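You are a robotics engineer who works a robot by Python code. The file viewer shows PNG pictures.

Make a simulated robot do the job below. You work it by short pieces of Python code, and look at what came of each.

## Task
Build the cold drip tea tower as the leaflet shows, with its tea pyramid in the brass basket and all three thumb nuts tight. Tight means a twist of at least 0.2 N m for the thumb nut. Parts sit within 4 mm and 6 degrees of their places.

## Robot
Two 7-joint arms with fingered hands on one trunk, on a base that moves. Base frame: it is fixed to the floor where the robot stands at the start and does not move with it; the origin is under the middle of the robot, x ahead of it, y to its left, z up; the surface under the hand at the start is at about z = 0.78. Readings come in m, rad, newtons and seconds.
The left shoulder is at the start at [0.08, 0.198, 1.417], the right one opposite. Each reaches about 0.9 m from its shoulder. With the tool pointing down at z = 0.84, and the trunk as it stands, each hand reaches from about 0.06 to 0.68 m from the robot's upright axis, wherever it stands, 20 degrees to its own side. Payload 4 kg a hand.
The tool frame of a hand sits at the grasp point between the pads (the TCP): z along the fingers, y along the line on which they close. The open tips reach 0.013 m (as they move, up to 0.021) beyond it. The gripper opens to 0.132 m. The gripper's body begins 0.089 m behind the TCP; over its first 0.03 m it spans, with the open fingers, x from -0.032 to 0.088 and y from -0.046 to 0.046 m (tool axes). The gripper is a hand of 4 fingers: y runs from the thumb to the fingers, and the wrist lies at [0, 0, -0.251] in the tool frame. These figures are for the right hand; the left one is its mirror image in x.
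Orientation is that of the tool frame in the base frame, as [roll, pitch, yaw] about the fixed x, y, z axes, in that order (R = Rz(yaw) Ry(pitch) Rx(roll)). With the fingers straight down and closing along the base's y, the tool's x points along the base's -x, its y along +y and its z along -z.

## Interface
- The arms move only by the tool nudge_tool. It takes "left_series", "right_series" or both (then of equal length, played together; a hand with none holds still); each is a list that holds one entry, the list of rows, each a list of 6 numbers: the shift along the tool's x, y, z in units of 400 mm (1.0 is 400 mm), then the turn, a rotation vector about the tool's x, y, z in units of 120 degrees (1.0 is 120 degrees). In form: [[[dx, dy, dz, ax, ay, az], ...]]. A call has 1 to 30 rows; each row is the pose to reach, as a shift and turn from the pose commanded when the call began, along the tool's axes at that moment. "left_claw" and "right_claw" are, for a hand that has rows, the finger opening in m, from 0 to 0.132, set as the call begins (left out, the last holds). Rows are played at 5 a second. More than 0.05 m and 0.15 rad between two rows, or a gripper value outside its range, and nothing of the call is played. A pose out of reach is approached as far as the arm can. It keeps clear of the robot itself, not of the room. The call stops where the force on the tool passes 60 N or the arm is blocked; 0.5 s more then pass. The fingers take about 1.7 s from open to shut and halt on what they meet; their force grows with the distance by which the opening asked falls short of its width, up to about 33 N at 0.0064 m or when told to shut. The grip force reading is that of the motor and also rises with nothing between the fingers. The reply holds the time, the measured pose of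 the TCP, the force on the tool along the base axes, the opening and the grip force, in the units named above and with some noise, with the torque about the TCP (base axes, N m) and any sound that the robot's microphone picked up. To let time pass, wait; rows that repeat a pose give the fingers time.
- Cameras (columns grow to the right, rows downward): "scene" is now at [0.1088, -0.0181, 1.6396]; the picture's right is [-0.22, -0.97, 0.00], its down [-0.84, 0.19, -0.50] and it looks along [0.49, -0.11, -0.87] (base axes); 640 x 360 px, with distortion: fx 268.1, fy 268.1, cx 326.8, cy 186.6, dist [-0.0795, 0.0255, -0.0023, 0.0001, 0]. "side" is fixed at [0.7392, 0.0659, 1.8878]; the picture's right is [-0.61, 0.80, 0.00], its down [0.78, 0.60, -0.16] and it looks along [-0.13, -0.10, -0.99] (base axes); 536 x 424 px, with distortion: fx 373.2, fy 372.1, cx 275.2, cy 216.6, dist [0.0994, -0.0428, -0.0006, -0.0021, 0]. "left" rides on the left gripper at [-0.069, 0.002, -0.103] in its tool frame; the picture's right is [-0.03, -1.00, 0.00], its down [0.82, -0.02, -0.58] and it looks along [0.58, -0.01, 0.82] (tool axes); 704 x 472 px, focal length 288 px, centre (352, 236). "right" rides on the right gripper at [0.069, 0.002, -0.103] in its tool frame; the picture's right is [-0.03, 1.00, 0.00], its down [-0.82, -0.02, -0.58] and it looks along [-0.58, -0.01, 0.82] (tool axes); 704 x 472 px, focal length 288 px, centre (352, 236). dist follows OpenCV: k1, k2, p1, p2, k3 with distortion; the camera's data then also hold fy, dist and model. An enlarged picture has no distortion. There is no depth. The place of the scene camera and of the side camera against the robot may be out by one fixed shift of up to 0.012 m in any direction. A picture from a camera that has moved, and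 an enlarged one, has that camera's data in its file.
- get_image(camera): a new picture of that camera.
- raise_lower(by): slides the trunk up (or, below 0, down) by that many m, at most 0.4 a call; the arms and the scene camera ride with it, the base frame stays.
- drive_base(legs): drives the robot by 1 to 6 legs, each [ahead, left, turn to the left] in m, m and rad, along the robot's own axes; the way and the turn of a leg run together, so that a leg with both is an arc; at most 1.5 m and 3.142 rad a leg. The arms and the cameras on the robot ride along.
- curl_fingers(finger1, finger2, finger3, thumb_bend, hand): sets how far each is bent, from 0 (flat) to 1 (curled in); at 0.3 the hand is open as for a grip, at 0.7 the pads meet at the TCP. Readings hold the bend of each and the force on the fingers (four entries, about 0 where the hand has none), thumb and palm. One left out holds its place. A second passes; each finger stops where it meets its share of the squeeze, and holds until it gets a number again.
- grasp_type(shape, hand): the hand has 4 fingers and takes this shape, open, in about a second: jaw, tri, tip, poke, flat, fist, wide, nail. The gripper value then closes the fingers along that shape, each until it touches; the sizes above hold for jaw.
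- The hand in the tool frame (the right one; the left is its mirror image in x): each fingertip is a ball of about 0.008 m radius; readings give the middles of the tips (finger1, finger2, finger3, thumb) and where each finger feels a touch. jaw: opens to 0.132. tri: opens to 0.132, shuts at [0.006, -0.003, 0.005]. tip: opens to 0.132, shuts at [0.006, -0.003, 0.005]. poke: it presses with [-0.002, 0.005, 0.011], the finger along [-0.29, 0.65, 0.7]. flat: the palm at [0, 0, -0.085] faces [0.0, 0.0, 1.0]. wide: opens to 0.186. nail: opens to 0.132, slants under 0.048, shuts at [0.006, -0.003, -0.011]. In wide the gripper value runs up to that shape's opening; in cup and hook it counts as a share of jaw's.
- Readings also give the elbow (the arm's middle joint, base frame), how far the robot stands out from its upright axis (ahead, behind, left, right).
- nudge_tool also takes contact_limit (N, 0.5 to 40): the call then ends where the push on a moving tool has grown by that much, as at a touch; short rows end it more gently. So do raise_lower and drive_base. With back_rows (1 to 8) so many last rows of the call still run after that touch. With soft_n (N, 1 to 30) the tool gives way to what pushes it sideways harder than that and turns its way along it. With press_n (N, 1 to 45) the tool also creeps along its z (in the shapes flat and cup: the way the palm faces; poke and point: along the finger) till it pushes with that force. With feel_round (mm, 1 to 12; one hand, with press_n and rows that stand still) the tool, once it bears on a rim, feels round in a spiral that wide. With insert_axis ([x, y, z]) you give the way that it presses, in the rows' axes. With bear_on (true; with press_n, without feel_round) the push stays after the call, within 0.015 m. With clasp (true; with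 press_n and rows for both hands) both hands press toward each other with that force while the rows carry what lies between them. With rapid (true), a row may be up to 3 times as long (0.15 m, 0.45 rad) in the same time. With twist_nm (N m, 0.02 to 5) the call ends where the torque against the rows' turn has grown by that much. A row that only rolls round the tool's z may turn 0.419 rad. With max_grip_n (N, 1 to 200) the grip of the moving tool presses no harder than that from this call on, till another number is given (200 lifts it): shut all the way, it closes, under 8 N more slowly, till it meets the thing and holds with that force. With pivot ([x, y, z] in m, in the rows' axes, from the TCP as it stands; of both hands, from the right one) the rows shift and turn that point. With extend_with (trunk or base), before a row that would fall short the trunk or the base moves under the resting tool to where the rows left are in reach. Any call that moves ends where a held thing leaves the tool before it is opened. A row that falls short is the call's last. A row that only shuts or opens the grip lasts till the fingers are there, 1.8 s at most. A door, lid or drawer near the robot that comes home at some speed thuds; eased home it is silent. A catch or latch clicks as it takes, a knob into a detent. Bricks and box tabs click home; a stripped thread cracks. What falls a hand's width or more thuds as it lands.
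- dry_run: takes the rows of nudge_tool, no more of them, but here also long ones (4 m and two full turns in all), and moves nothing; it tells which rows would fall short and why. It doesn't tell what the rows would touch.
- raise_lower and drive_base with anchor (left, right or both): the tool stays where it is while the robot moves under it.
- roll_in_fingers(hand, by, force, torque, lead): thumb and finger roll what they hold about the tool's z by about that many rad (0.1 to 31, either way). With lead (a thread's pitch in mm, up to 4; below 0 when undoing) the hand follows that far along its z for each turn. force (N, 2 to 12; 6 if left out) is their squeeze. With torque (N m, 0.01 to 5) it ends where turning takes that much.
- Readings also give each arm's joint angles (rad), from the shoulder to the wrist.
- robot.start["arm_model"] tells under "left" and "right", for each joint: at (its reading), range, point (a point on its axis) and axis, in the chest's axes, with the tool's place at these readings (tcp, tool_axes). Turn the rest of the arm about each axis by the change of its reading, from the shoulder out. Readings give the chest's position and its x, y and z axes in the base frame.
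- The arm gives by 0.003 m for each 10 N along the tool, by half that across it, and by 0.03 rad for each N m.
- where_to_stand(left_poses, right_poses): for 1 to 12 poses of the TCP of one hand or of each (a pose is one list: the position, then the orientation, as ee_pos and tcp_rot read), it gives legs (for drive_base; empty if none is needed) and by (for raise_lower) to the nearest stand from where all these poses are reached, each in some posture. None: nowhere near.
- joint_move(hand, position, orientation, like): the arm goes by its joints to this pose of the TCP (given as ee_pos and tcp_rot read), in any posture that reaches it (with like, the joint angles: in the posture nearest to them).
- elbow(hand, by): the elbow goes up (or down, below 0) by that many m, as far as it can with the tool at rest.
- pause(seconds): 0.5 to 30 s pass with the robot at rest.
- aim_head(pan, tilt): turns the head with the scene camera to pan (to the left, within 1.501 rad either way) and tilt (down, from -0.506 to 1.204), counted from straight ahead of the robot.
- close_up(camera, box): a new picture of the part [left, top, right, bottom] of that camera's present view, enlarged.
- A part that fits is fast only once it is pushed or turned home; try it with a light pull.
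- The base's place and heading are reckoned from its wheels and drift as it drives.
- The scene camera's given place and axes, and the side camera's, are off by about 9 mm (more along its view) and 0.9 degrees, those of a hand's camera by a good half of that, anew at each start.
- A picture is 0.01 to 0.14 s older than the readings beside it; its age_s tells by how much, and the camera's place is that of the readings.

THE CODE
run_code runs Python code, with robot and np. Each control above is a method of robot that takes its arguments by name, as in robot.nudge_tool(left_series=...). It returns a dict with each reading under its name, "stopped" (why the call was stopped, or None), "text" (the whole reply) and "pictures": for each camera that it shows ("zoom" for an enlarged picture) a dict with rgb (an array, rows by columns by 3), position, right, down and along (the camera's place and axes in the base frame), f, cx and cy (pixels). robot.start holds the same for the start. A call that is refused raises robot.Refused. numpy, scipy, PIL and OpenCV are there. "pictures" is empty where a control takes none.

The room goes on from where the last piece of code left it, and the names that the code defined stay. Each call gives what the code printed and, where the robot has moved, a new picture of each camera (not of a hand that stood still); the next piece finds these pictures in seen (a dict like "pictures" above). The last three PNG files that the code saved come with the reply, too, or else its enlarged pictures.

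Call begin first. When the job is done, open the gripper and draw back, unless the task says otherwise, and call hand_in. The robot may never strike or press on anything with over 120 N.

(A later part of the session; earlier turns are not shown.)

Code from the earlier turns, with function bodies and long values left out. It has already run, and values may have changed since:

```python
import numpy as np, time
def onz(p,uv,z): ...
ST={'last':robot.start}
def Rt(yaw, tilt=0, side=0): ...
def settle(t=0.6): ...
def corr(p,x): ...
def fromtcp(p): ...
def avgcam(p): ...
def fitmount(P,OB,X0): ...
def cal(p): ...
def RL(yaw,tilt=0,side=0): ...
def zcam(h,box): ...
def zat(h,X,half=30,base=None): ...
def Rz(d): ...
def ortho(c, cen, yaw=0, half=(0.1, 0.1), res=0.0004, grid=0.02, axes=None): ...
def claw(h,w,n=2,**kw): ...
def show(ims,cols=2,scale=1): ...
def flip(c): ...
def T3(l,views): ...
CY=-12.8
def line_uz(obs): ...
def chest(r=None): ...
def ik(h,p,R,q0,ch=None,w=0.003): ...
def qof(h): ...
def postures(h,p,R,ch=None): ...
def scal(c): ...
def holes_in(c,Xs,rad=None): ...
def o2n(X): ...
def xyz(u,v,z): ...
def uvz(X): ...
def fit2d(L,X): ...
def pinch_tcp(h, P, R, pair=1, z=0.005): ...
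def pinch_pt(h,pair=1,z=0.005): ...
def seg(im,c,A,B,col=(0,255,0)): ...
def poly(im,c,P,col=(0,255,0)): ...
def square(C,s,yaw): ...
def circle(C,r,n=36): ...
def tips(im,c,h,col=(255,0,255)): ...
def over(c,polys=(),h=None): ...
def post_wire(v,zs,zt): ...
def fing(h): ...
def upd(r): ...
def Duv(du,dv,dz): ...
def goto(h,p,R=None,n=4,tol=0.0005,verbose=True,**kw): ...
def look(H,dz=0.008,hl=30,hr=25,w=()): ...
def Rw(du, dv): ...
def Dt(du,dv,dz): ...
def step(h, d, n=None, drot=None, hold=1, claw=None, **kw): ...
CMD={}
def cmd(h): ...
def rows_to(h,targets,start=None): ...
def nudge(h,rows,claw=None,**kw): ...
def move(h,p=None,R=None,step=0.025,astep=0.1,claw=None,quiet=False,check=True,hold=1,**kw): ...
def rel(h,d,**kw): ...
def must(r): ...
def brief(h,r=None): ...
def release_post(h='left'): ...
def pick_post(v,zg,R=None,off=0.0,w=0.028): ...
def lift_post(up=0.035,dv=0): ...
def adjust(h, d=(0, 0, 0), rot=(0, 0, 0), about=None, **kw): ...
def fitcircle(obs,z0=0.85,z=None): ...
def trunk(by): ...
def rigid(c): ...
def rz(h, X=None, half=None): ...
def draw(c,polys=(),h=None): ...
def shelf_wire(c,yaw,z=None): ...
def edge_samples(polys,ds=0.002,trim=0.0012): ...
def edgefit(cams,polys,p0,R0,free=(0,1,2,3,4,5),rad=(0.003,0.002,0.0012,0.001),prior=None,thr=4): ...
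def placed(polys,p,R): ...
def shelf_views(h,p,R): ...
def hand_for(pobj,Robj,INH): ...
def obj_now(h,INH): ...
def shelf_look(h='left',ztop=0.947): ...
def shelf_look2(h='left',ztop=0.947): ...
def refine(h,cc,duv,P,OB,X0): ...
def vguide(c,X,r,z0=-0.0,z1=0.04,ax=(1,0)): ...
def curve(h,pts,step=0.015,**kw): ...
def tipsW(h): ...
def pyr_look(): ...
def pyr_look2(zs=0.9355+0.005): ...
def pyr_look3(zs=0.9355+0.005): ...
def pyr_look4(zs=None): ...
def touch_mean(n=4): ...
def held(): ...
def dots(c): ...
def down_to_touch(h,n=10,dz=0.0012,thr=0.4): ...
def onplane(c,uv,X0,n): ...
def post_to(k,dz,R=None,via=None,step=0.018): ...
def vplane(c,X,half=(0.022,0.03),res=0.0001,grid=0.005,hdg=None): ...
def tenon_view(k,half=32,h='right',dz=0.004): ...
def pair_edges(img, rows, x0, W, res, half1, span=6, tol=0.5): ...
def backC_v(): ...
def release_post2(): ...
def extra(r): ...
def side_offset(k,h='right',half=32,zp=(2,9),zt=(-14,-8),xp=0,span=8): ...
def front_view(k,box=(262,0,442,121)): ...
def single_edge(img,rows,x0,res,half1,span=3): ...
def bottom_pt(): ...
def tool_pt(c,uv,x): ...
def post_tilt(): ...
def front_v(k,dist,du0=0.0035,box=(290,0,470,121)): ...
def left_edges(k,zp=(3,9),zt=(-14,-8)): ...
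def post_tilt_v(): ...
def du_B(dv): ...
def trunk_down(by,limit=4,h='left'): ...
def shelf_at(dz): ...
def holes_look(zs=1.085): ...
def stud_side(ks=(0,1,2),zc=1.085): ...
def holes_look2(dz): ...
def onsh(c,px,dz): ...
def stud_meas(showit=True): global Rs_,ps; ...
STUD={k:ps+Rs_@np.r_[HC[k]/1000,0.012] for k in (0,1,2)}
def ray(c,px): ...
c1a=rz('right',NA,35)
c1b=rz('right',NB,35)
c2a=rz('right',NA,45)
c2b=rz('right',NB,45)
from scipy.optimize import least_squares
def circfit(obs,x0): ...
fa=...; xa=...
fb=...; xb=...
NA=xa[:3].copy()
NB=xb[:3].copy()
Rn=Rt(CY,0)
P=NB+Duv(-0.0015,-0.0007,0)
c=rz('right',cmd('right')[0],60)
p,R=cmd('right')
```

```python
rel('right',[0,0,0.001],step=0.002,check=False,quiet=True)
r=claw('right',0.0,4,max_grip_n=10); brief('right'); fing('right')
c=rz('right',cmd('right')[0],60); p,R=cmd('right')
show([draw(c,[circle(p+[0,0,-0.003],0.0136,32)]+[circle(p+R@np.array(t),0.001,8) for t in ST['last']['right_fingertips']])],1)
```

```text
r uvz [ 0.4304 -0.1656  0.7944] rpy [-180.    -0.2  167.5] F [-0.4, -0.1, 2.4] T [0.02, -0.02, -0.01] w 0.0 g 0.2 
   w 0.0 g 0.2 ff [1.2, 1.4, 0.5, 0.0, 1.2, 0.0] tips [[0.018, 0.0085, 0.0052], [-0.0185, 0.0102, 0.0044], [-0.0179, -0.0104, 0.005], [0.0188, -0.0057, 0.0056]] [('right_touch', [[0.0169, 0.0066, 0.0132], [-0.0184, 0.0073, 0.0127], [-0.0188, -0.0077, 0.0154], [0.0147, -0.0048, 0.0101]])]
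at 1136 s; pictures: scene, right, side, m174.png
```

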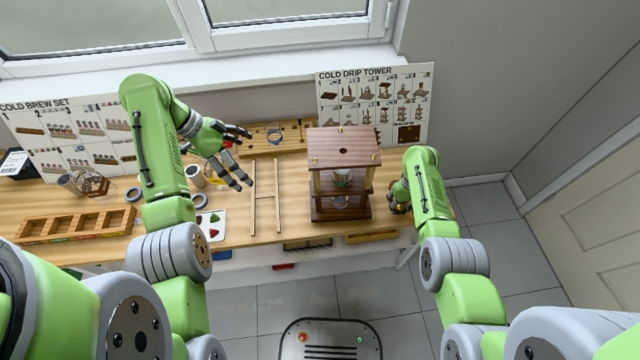

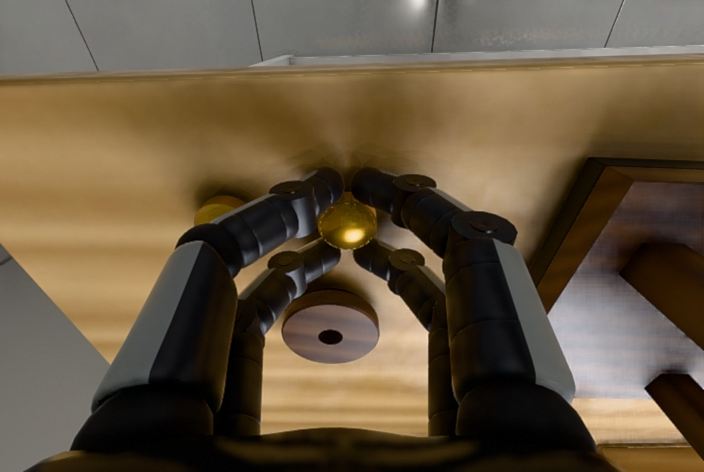

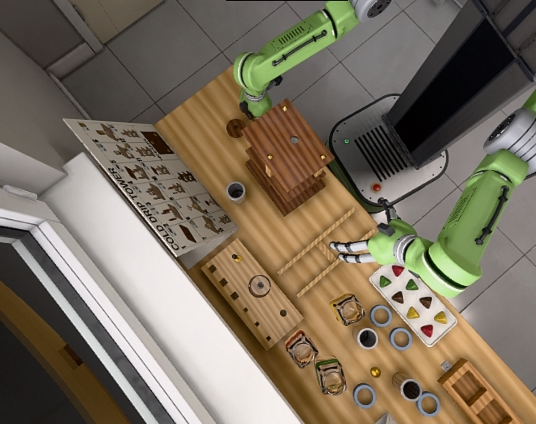

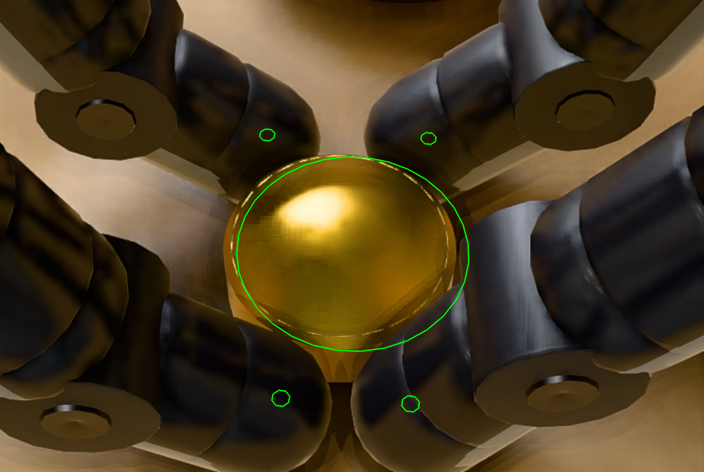

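```python
for sh in ('tip','nail','tri'):
    upd(robot.grasp_type(shape=sh,hand='left')); 
    for w in (0.04,0.0):
        claw('left',w,3,max_grip_n=200); print(sh,w,ST['last']['left_bend']); fing('left')
upd(robot.grasp_type(shape='jaw',hand='left')); claw('left',0.0,3); print(ST['last']['left_bend']); fing('left')
for b in (0.72,0.8):
    r=upd(robot.curl_fingers(finger1=b,finger2=b,finger3=b,thumb_bend=b,hand='left')); print(b,r['left_bend']); fing('left')
claw('left',0.1,3)
```

```text
tip 0.04 [0.58, 0.58, 0.58, 0.58]
   w 0.0402 g 0.1 ff [0.1, 0.0, 0.0, 0.1, 0.0, 0.0] tips [[-0.0185, 0.0277, 0.0052], [0.017, 0.0283, 0.0045], [0.0177, -0.0281, 0.0051], [-0.0185, -0.0287, 0.0044]] []
tip 0.0 [0.72, 0.72, 0.71, 0.72]
   w 0.0 g 33.8 ff [0.1, 0.0, 0.0, 0.0, 0.0, 0.0] tips [[-0.0177, 0.0037, 0.005], [0.0182, 0.0037, 0.004], [0.0177, -0.0046, 0.005], [-0.0179, -0.0051, 0.0041]] []
nail 0.04 [0.62, 0.62, 0.62, 0.45]
   w 0.038 g 0.1 ff [0.0, 0.1, 0.0, 0.0, 0.0, 0.1] tips [[-0.018, 0.0279, -0.0109], [0.0189, 0.0287, -0.0105], [0.0178, -0.0271, -0.0108], [-0.0188, -0.0278, -0.011]] []
nail 0.0 [0.77, 0.76, 0.77, 0.86]
   w 0.0001 g 33.1 ff [0.1, 0.0, 0.0, 0.1, 0.0, 0.0] tips [[-0.0176, 0.0043, -0.0122], [0.018, 0.0057, -0.0109], [0.0183, -0.0043, -0.0121], [-0.0193, -0.0067, -0.0123]] []
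tri 0.04 [0.58, 0.58, 0.58, 0.58]
   w 0.0401 g 0.0 ff [0.1, 0.0, 0.1, 0.0, 0.1, 0.0] tips [[-0.0174, 0.0283, 0.0045], [0.0183, 0.0283, 0.0047], [0.0181, -0.0287, 0.005], [-0.0184, -0.0286, 0.0047]] []
tri 0.0 [0.71, 0.71, 0.71, 0.7]
   w 0.0 g 32.8 ff [0.0, 0.0, 0.1, 0.0, 0.0, 0.0] tips [[-0.0178, 0.0057, 0.0034], [0.0179, 0.0049, 0.0048], [0.0179, -0.004, 0.0057], [-0.018, -0.0031, 0.0055]] []
[0.72, 0.71, 0.72, 0.72]
   w 0.0 g 34.2 ff [0.1, 0.0, 0.1, 0.0, 0.0, 0.0] tips [[-0.0175, 0.0041, 0.0043], [0.0182, 0.005, 0.0043], [0.0177, -0.0039, 0.0049], [-0.0181, -0.006, 0.0048]] []
0.72 [0.71, 0.71, 0.71, 0.71]
   w 0.0 g 0.0 ff [0.0, 0.1, 0.0, 0.0, 0.0, 0.0] tips [[-0.0186, 0.0074, 0.0036], [0.0178, 0.0072, 0.0047], [0.0178, -0.0074, 0.0041], [-0.0181, -0.0061, 0.0048]] []
0.8 [0.71, 0.73, 0.73, 0.71]
   w 0.0 g 0.1 ff [0.0, 0.1, 0.0, 0.1, 0.0, 0.0] tips [[-0.0176, 0.0073, 0.0027], [0.0184, 0.0052, 0.0003], [0.0174, -0.0054, -0.0011], [-0.0178, -0.0019, 0.0009]] []
at 1167 s; pictures: scene, left, side
```

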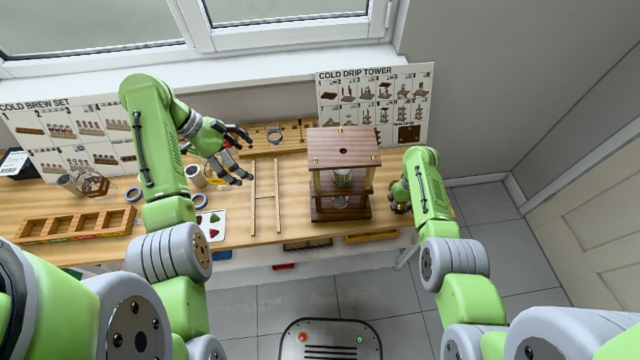

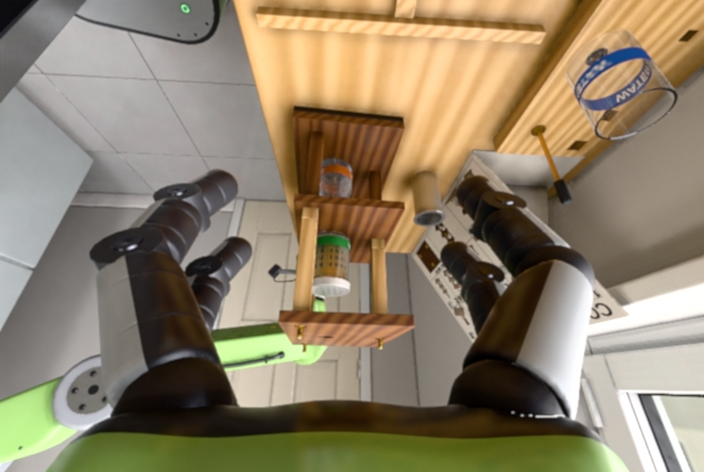

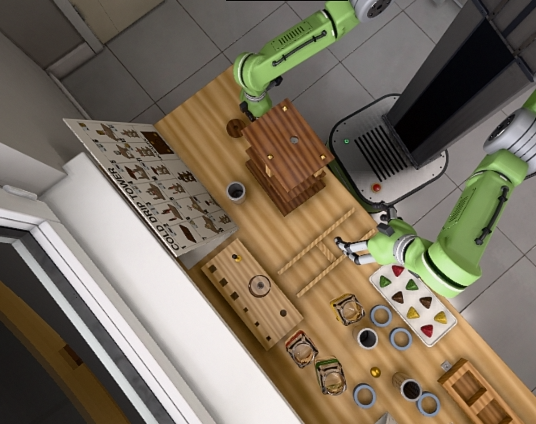

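```python
fing('right')
rel('right',[0,0,0.001],step=0.002,check=False,quiet=True); fing('right')
r=claw('right',0.0,5,max_grip_n=15); brief('right'); fing('right')
c=rz('right',cmd('right')[0],60); p,R=cmd('right')
show([draw(c,[circle(p+[0,0,-0.003],0.0136,32)]+[circle(p+R@np.array(t),0.001,8) for t in ST['last']['right_fingertips']])],1)
```

```text
w 0.0 g 6.5 ff [6.2, 5.5, 5.9, 0.1, 5.4, 0.0] tips [[0.0186, 0.0033, 0.005], [-0.0183, 0.0034, 0.004], [-0.0172, -0.0028, 0.0039], [0.0189, -0.002, 0.0039]] [('right_touch', [[0.0128, 0.0004, 0.0048], [-0.0132, 0.0011, 0.0038], [-0.013, 0.0004, 0.0042], [0.0136, -0.0003, 0.0037]])]
   w 0.0 g 6.6 ff [5.8, 0.0, 0.1, 0.0, 5.0, 0.0] tips [[0.0177, 0.0028, 0.0048], [-0.0183, 0.0034, 0.004], [-0.0172, -0.0028, 0.0039], [0.0186, -0.0027, 0.0053]] [('right_touch', [[0.0128, 0.001, 0.0045], None, None, [0.0137, -0.0001, 0.0051]])]
r uvz [ 0.4298 -0.165   0.7951] rpy [180.   -0.1 167.5] F [0.5, 0.2, 0.2] T [-0.02, -0.02, 0.0] w 0.0 g 10.0 
   w 0.0 g 10.0 ff [6.3, 5.7, 6.2, 0.0, 5.6, 0.0] tips [[0.0177, 0.0028, 0.0048], [-0.018, 0.0021, 0.0035], [-0.0181, -0.0038, 0.0055], [0.0186, -0.0027, 0.0053]] [('right_touch', [[0.0132, 0.0019, 0.0051], [-0.0127, -0.0002, 0.0043], [-0.0134, -0.0022, 0.0047], [0.013, 0.0, 0.0041]])]
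at 1170 s; pictures: scene, side, m175.png
```

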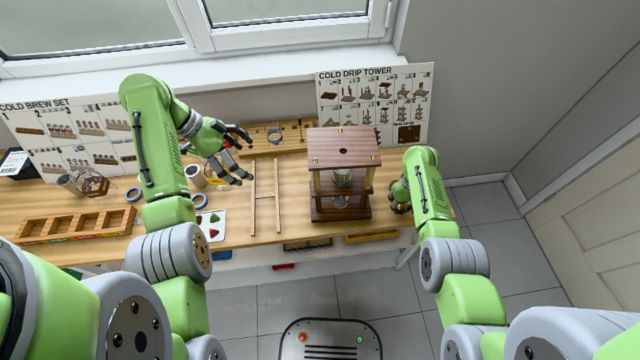

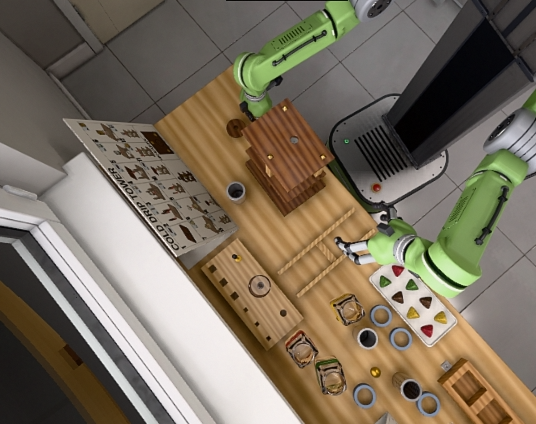

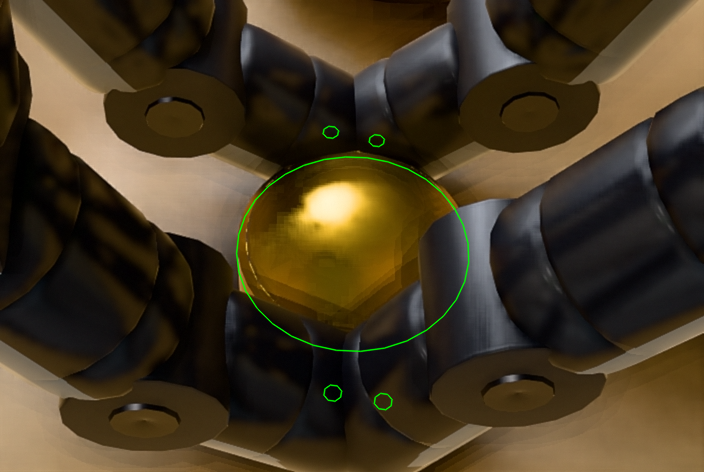

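```python
rel('right',[0,0,0.04],step=0.008,check=False); fing('right')
c=rz('right',cmd('right')[0],60); p,R=cmd('right')
show([draw(c,[circle(p+[0,0,-0.003],0.0136,32)])],1)
print(ST['last']["right joints allow a turn about the tool's z of"], ST['last']['right_joint angles'])
print(robot.start['arm_model']['right'] if False else [ (j['range']) for j in robot.start['arm_model']['right']['joints']] if 'joints' in robot.start['arm_model']['right'] else robot.start['arm_model']['right'])
```

```text
r uvz [ 0.4295 -0.166   0.836 ] rpy [180.   -0.1 167.5] F [-0.2, -0.8, -1.6] T [0.01, 0.01, 0.01] w 0.0 g 10.6 
   w 0.0 g 10.6 ff [0.1, 0.1, 0.0, 0.0, 0.1, 0.0] tips [[0.0181, 0.0038, 0.0051], [-0.018, 0.0021, 0.0035], [-0.0181, -0.0038, 0.0055], [0.0186, -0.0021, 0.0046]] []
[4.189, -1.92] [0.04, -0.038, 0.986, 0.557, 0.569, -1.815, -1.215]
{'at': [0.21136, -0.69115, 1.21161, 1.44583, 2.09282, 2.58152, 0.31049], 'range': [[-1.8675, 1.8675], [-1.15192, 2.16421], [-0.45379, 1.65806], [0.03491, 2.56563], [-2.86234, 2.86234], [-2.86234, 2.86234], [-3.00197, 3.00197]], 'point': [[0.0785, -0.1972, 0.1003], [0.0786, -0.1972, 0.0003], [-0.026, -0.1748, -0.1292], [0.0864, -0.1989, -0.2569], [0.188, -0.2207, -0.2525], [0.3752, -0.2608, -0.1723], [0.3752, -0.2609, -0.2423]], 'axis': [[0.001, -0.0002, -1.0], [-0.2098, -0.9777, 0.0], [-0.2098, -0.9777, 0.0], [-0.2098, -0.9777, 0.0], [0.9019, -0.1935, 0.3861], [0.8251, 0.2645, -0.4993], [0.0011, -0.0002, -1.0]], 'slides': [False, False, False, False, False, False, False], 'tcp': [0.3754, -0.2609, -0.4237], 'tool_axes': [[-1.0, 0.0, -0.0011], [0.0, 1.0, -0.0002], [0.0011, -0.0002, -1.0]]}
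at 1172 s; pictures: scene, right, side, m176.png
```

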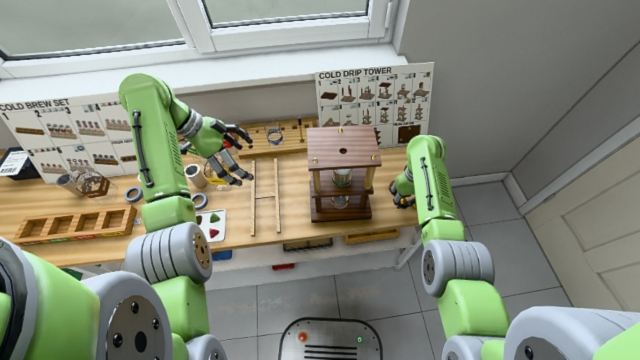

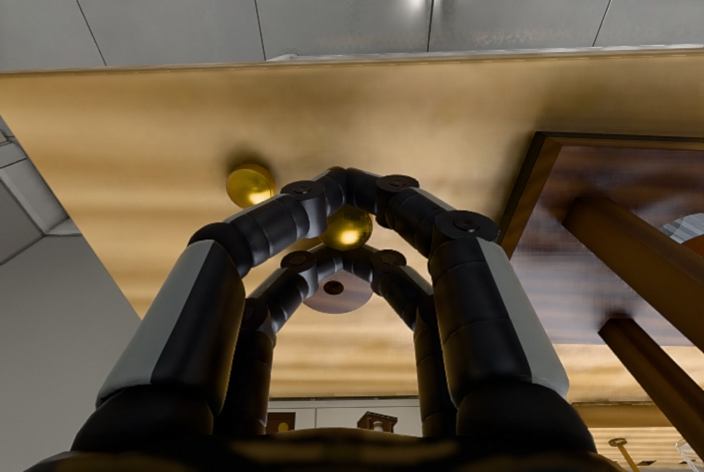

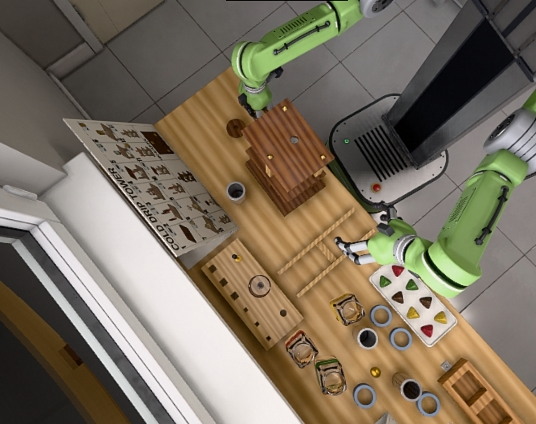

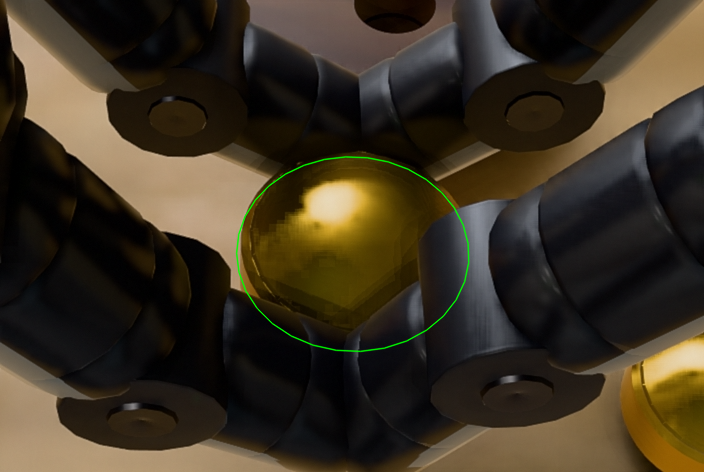

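```python
for i in range(4):
    r=upd(robot.pause(seconds=0.7)); fing('right'); print(r['right_mean force'])
c=rz('right',cmd('right')[0],60); p,R=cmd('right')
show([draw(c,[circle(p+[0,0,-0.003],0.0136,32)])],1)
```

```text
w 0.0 g 10.6 ff [5.6, 5.1, 5.2, 0.1, 5.3, 0.0] tips [[0.0181, 0.0038, 0.0051], [-0.018, 0.0021, 0.0035], [-0.0181, -0.0038, 0.0055], [0.0186, -0.0021, 0.0046]] [('right_touch', [[0.0128, 0.0019, 0.0047], [-0.0131, -0.0009, 0.0038], [-0.0126, -0.0021, 0.0052], [0.0129, -0.0009, 0.0036]])]
[0.08, 0.38, -0.81]
   w 0.0 g 10.5 ff [6.3, 6.4, 6.8, 0.1, 6.1, 0.0] tips [[0.0181, 0.0022, 0.0041], [-0.0185, 0.0008, 0.0043], [-0.0181, -0.0038, 0.0055], [0.0193, -0.0025, 0.0052]] [('right_touch', [[0.0134, 0.001, 0.0052], [-0.0134, -0.0004, 0.0038], [-0.0132, -0.0022, 0.0046], [0.0127, -0.0016, 0.0036]])]
[0.1, -0.17, -0.81]
   w 0.0 g 10.5 ff [5.2, 0.0, 0.0, 0.0, 4.9, 0.0] tips [[0.0176, 0.0029, 0.0057], [-0.018, 0.0018, 0.0045], [-0.0181, -0.0038, 0.0055], [0.0193, -0.0025, 0.0052]] [('right_touch', [[0.0129, 0.0007, 0.0053], None, None, [0.0127, -0.0012, 0.0041]])]
[0.02, -0.07, -1.02]
   w 0.0 g 11.0 ff [0.0, 0.0, 0.0, 0.0, 0.0, 0.1] tips [[0.0181, 0.0041, 0.0047], [-0.0181, 0.0018, 0.0031], [-0.0181, -0.0045, 0.0048], [0.0193, -0.0025, 0.0052]] []
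[-0.27, 0.38, -0.8]
at 1174 s; pictures: scene, side, m177.png
```

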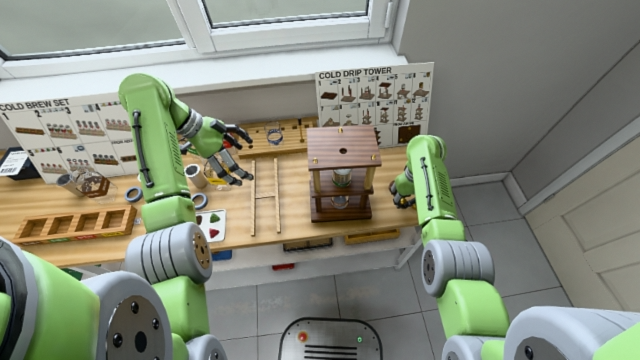

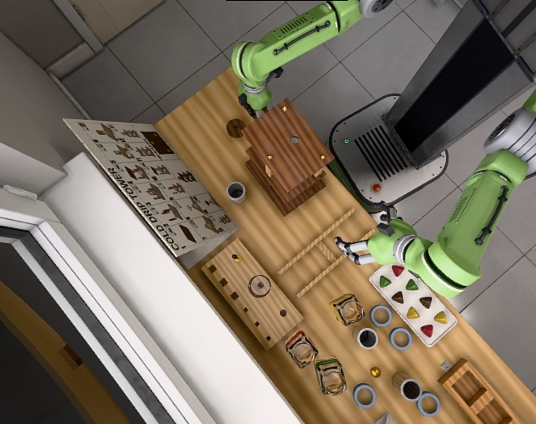

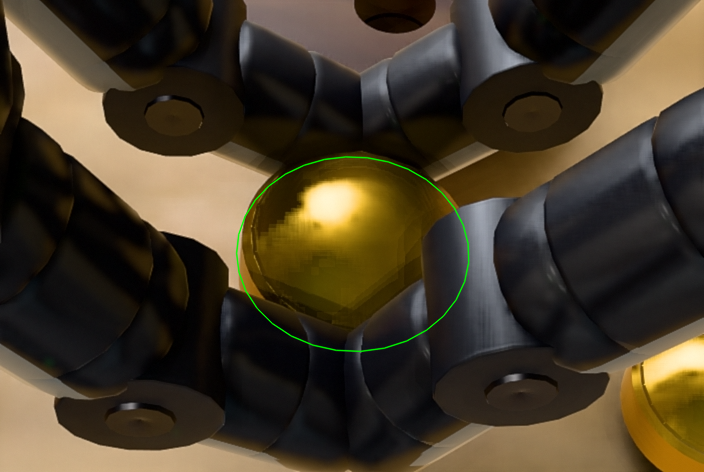

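```python
move('right',np.r_[cmd('right')[0][:2],0.7975],step=0.008,check=False)
rel('right',[0,0,-0.002],step=0.002,check=False)
claw('right',0.044,4); brief('right'); fing('right')
rel('right',[0,0,0.003],step=0.002,check=False,quiet=True)
c=rz('right',cmd('right')[0],60); p,R=cmd('right')
show([draw(c,[circle(np.r_[p[:2],0.7905],0.0136,32)])],1)
```

```text
r uvz [ 0.4291 -0.1658  0.797 ] rpy [180.   -0.1 167.5] F [-0.7, 0.6, -2.1] T [0.02, -0.04, -0.01] w 0.0 g 11.1 
r uvz [ 0.4296 -0.1654  0.7951] rpy [180.   -0.1 167.5] F [0.6, -0.6, -0.3] T [-0.06, 0.07, 0.0] w 0.0 g 10.4 
r uvz [ 0.4296 -0.1652  0.7952] rpy [180.   -0.1 167.5] F [0.4, 0.1, 1.1] T [-0.03, 0.0, 0.01] w 0.0446 g 0.1 
   w 0.0446 g 0.1 ff [0.0, 0.0, 0.0, 0.0, 0.1, 0.0] tips [[0.0178, 0.0301, 0.0051], [-0.0183, 0.0316, 0.0053], [-0.0175, -0.03, 0.0047], [0.0178, -0.0301, 0.0045]] []
at 1179 s; pictures: scene, right, side, m178.png
```

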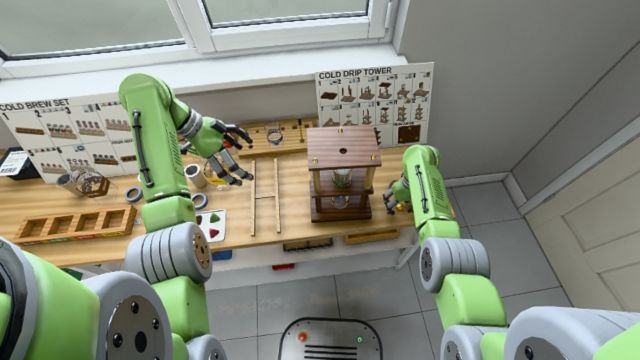

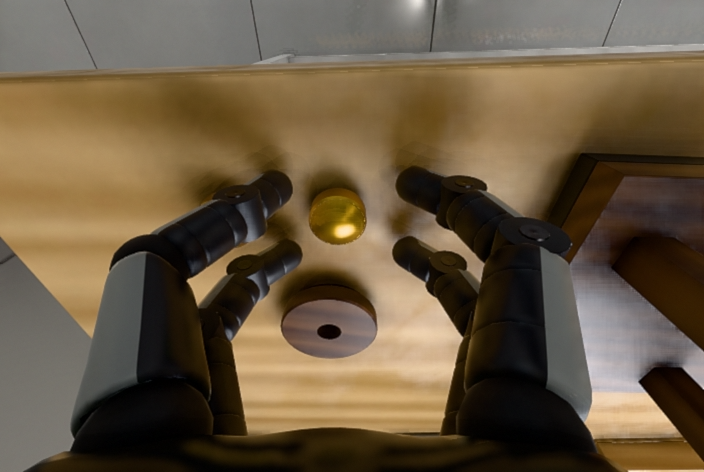

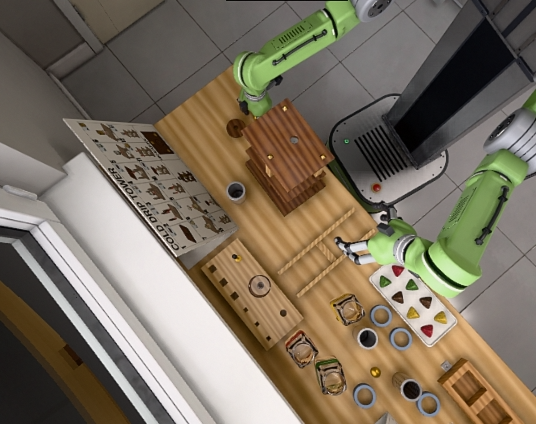

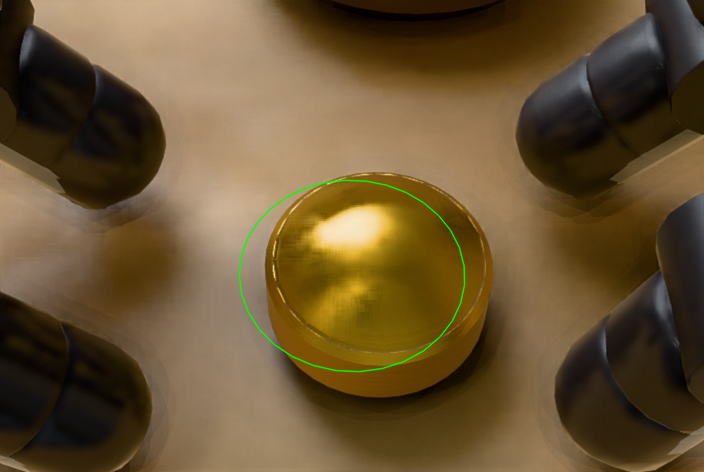

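```python
NB=onz(c,(379,268),0.7905); print(uvz(NB))
move('right',np.r_[pinch_tcp('right',NB,Rn)[:2],0.7985],Rn,step=0.005,check=False,hold=2)
def nutview(h,zn=None,half=60):
    p,R=cmd(h); P=p+R@np.array([0.018 if h=='right' else -0.018,0,0.005]); c=rz(h,P,half)
    X=P+R@np.array([0,0,-0.002]) if zn is None else np.r_[P[:2],zn]
    return c,draw(c,[circle(X,0.0136,32)]+[circle(p+R@np.array(t),0.001,8) for t in ST['last'][h+'_fingertips']])
c,im=nutview('right',0.7905); show([im],1)
```

```text
[ 0.4297 -0.1691  0.7905]
r uvz [ 0.448  -0.1691  0.7996] rpy [180.   -0.1 167.5] F [-0.1, -0.1, -0.6] T [0.0, 0.01, 0.0] w 0.0446 g 0.1
at 1181 s; pictures: scene, right, side, m179.png
```

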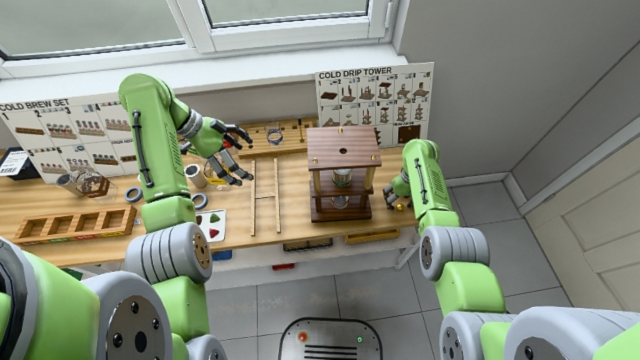

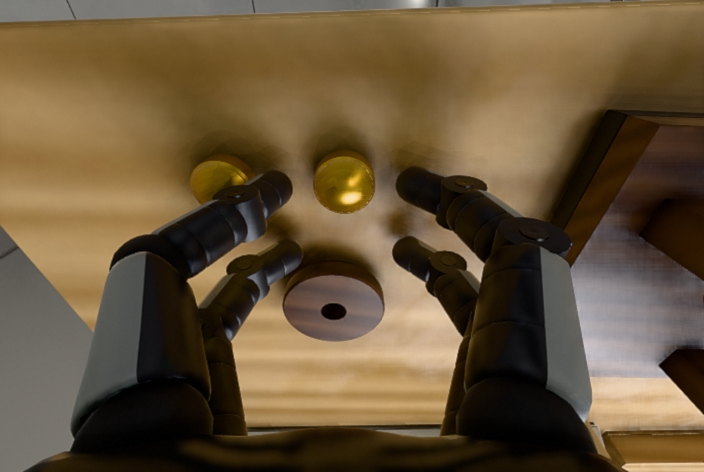

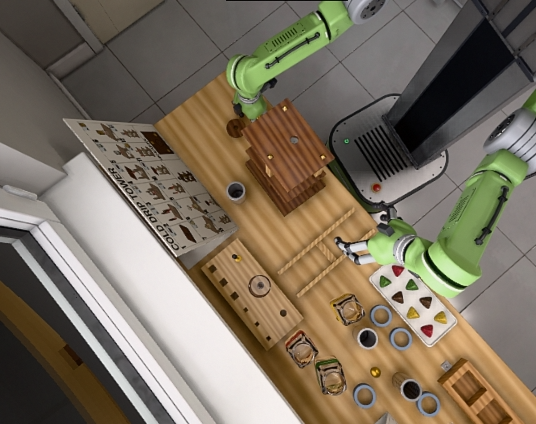

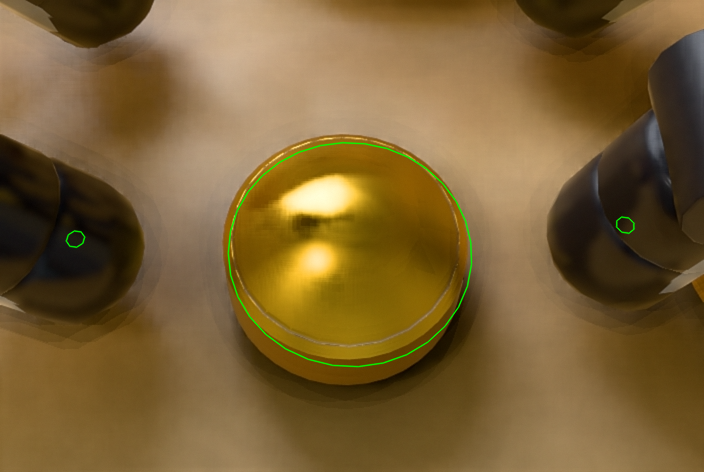

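```python
down_to_touch('right',n=8)
rel('right',[0,0,0.0008],step=0.002,check=False,quiet=True)
r=claw('right',0.0,8,max_grip_n=20); brief('right'); fing('right')
upd(robot.pause(seconds=1)); fing('right')
c,im=nutview('right'); show([im],1)
```

```text
touch at [ 0.4487 -0.1688  0.7949] cmd [ 0.4478 -0.1691  0.794 ] [0.9, 0.5, 1.0, 0.1, 0.0, 0.0] [[0.0194, 0.0307, 0.0143], [-0.0178, 0.03, 0.0141], [-0.018, -0.0297, 0.0141], None]
r uvz [ 0.4488 -0.1685  0.7948] rpy [180.   -0.1 167.5] F [-0.1, -0.2, -0.1] T [-0.01, -0.03, 0.0] w 0.0145 g 20.0 
   w 0.0145 g 20.0 ff [16.4, 0.0, 0.0, 0.0, 16.2, 0.0] tips [[0.0184, 0.0189, 0.0044], [-0.0174, 0.0045, 0.0035], [-0.0179, -0.0053, 0.0033], [0.0179, -0.0173, 0.0052]] [('right_touch', [[0.0173, 0.0143, 0.0033], None, None, [0.0203, -0.0129, 0.0049]])]
   w 0.0146 g 20.3 ff [16.3, 0.0, 0.1, 0.0, 16.4, 0.1] tips [[0.0184, 0.0189, 0.0044], [-0.0174, 0.0045, 0.0035], [-0.0179, -0.0053, 0.0033], [0.0179, -0.0173, 0.0052]] [('right_touch', [[0.0168, 0.0144, 0.0037], None, None, [0.0196, -0.0135, 0.0049]])]
at 1187 s; pictures: scene, right, side, m180.png
```

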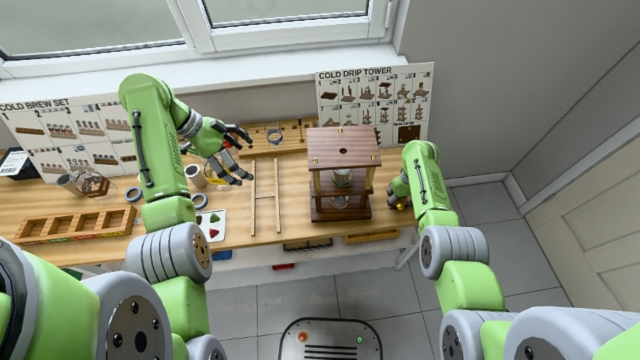

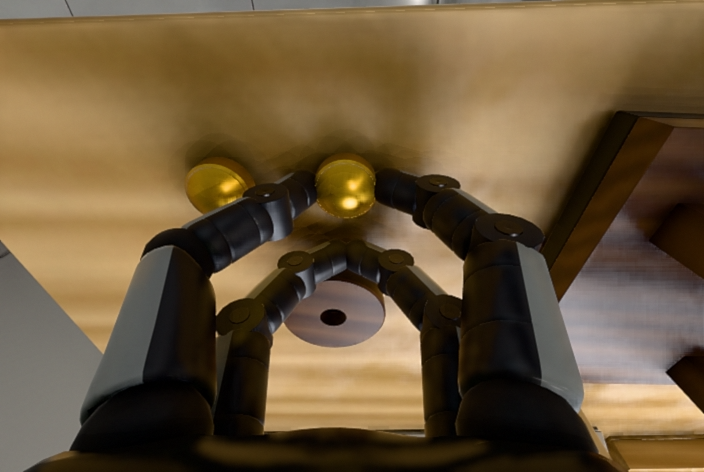

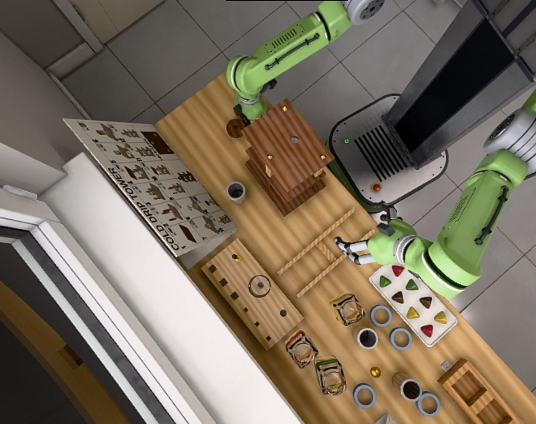

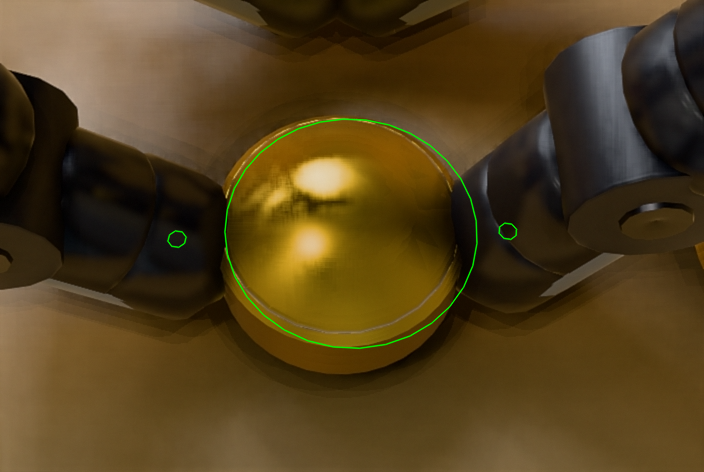

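```python
rel('right',[0,0,0.04],step=0.008,check=False); fing('right')
r=upd(robot.raise_lower(by=0.03)); CMD.clear(); print(r['chest position'],r['trunk travel left (down, up)'])
move('right',xyz(0.46,-0.17,1.13),Rn,step=0.02)
PA=pinch_tcp('right',np.r_[STUD[0][:2],1.125],Rn)
move('right',PA,Rn,step=0.015,hold=2); fing('right')
c,im=nutview('right',half=70)
def side(h,X,half=(0.035,0.025),zh=40,res=0.0001):
    c=rz(h,X,zh); o,left,ang=vplane(c,X,half=half,res=res,grid=0.002); print('view',round(ang,1),'cam',uvz(c['position'])); return o
o=side('left',STUD[0]+[0,0,0.02])
show([im,o],2)
```

```text
r uvz [ 0.4482 -0.1699  0.8349] rpy [180.    0.1 167.5] F [0.7, 0.8, -0.8] T [0.0, 0.0, 0.01] w 0.0146 g 19.8 
   w 0.0146 g 19.8 ff [16.3, 0.0, 0.0, 0.0, 16.3, 0.0] tips [[0.0184, 0.0189, 0.0044], [-0.0174, 0.0045, 0.0035], [-0.0179, -0.0053, 0.0033], [0.0179, -0.0173, 0.0052]] [('right_touch', [[0.0165, 0.0141, 0.0045], None, None, [0.0202, -0.0125, 0.0049]])]
[-0.0247, 0.1486, 1.4092] [-0.821, 0.019]
r uvz [ 0.4604 -0.1696  1.1304] rpy [-179.9    0.2  166.8] F [-0.1, -0.1, 0.6] T [-0.01, 0.01, -0.02] w 0.0145 g 20.1 
r uvz [ 0.4558 -0.0371  1.1311] rpy [179.9   0.3 166.8] F [0.3, 0.9, -0.6] T [-0.03, 0.02, -0.04] w 0.0145 g 19.8 
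   w 0.0145 g 19.8 ff [16.4, 0.0, 0.0, 0.1, 16.4, 0.0] tips [[0.0183, 0.0179, 0.0035], [-0.0174, 0.0045, 0.0035], [-0.0179, -0.0053, 0.0033], [0.0179, -0.0173, 0.0052]] [('right_touch', [[0.017, 0.0141, 0.0041], None, None, [0.0198, -0.0114, 0.006]])]
view -92.4 cam [0.4851 0.4096 1.1546]
at 1196 s; pictures: scene, right, left, side, m181.png
```

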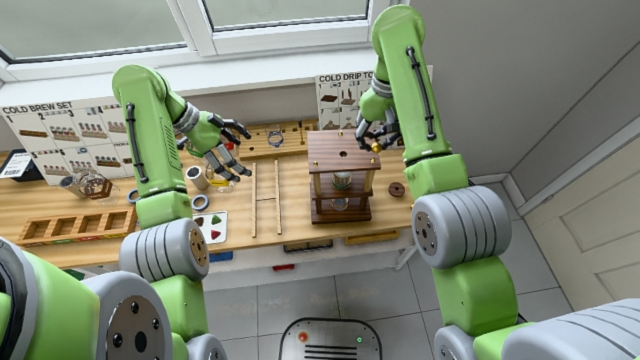

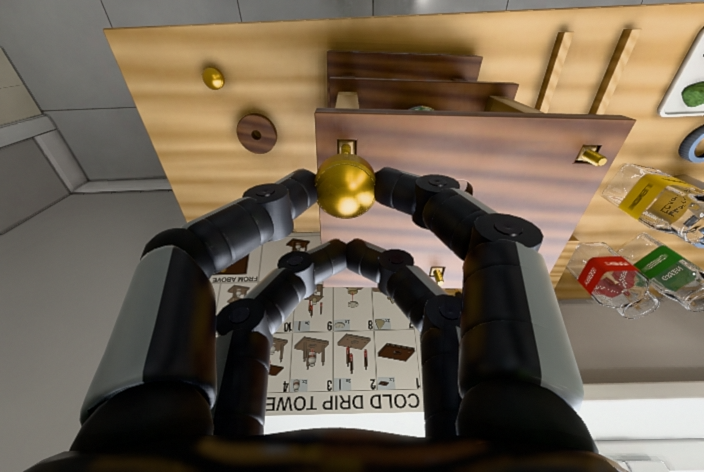

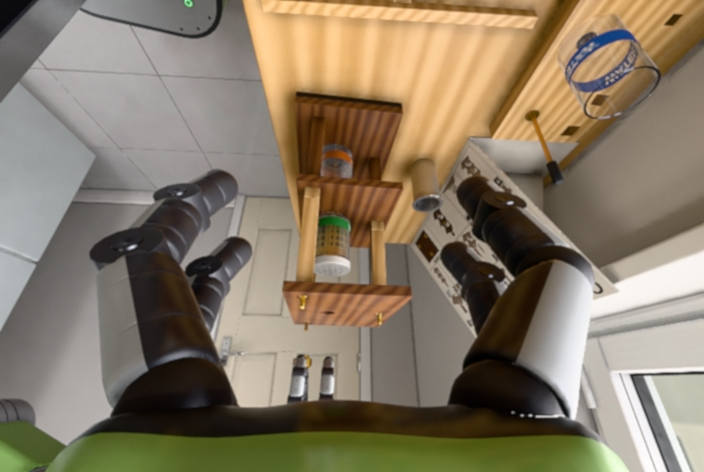

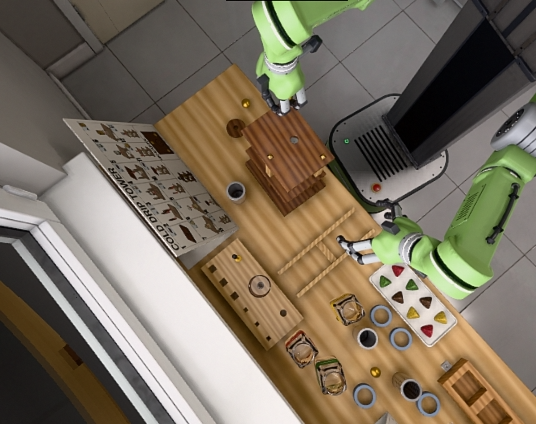

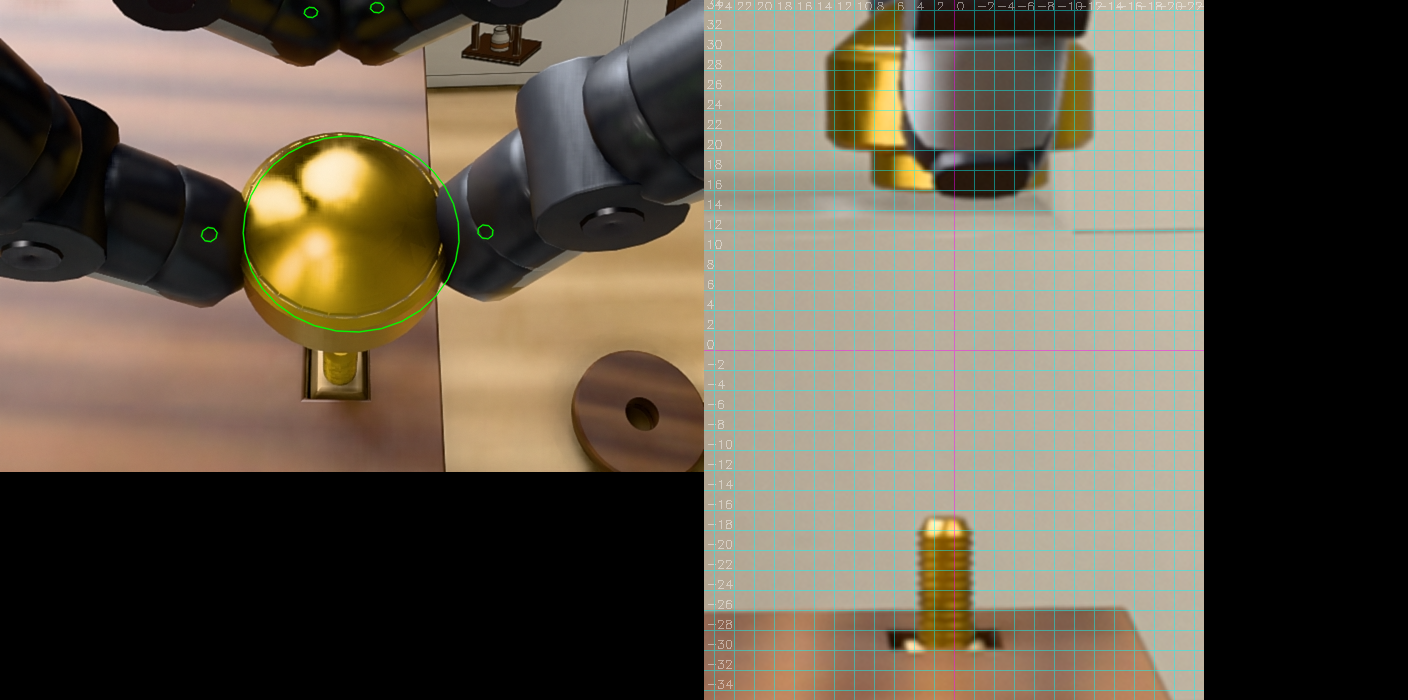

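```python
adjust('right',(1.4,0,-12))
o1=side('right',STUD[0]+[0,0,0.012],half=(0.04,0.02),zh=60); o2=side('left',STUD[0]+[0,0,0.012],half=(0.04,0.02),zh=40)
show([o1,o2],2)
```

```text
r uvz [ 0.4574 -0.0372  1.1186] rpy [179.9   0.3 166.8] F [0.8, -0.7, -0.9] T [0.05, -0.03, 0.0] w 0.0145 g 20.1 
view -1.3 cam [ 0.3851 -0.0319  1.2262]
view -92.4 cam [0.4851 0.4096 1.1546]
at 1197 s; pictures: scene, right, side, m182.png
```

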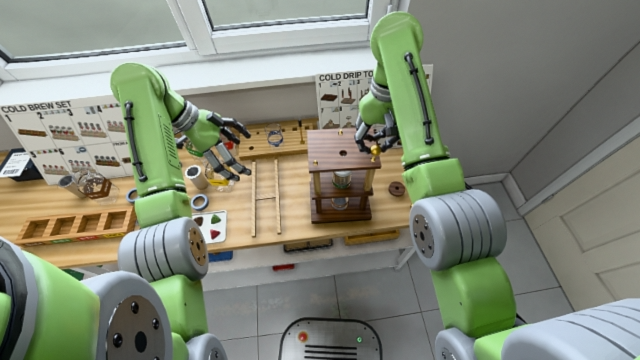

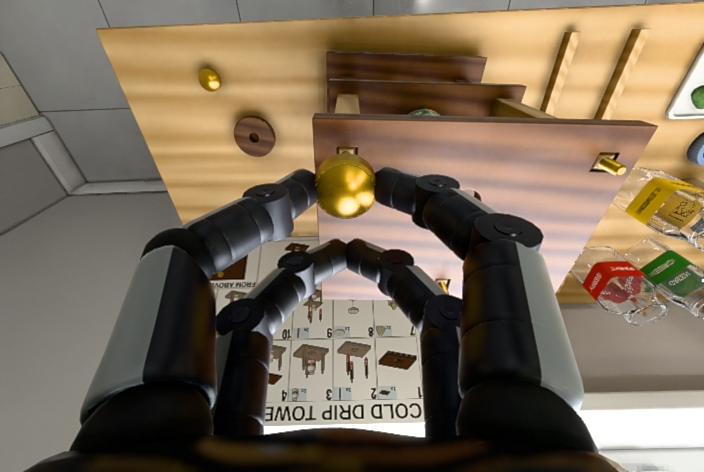

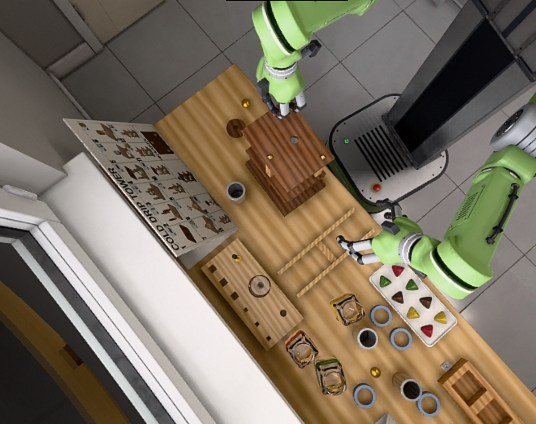

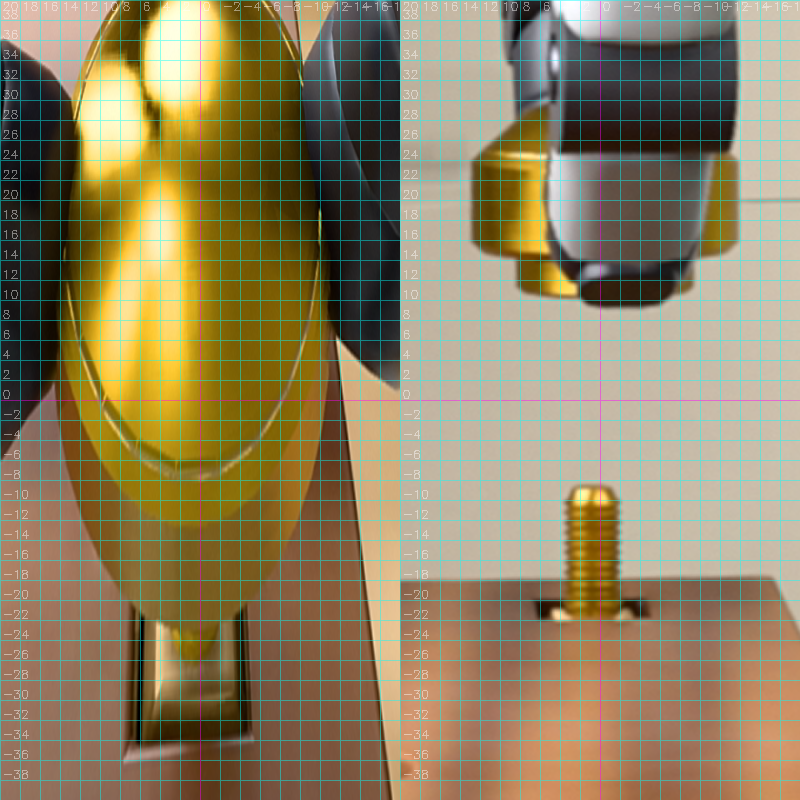

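```python
adjust('right',(1.2,0.4,-3))
def both(k,h='right',o='left',dz=0.008):
    o1=side(h,STUD[k]+[0,0,dz],half=(0.036,0.018),zh=60,res=0.00008); o2=side(o,STUD[k]+[0,0,dz],half=(0.036,0.018),zh=36,res=0.00008)
    show([o1,o2],2)
both(0)
```

```text
r uvz [ 0.4583 -0.0376  1.1151] rpy [179.9   0.3 166.8] F [0.4, -0.4, -1.1] T [-0.01, 0.0, 0.03] w 0.0145 g 19.8 
view -1.8 cam [ 0.3863 -0.0316  1.2232]
view -92.4 cam [0.4851 0.4096 1.1546]
at 1198 s; pictures: scene, right, side, m183.png
```

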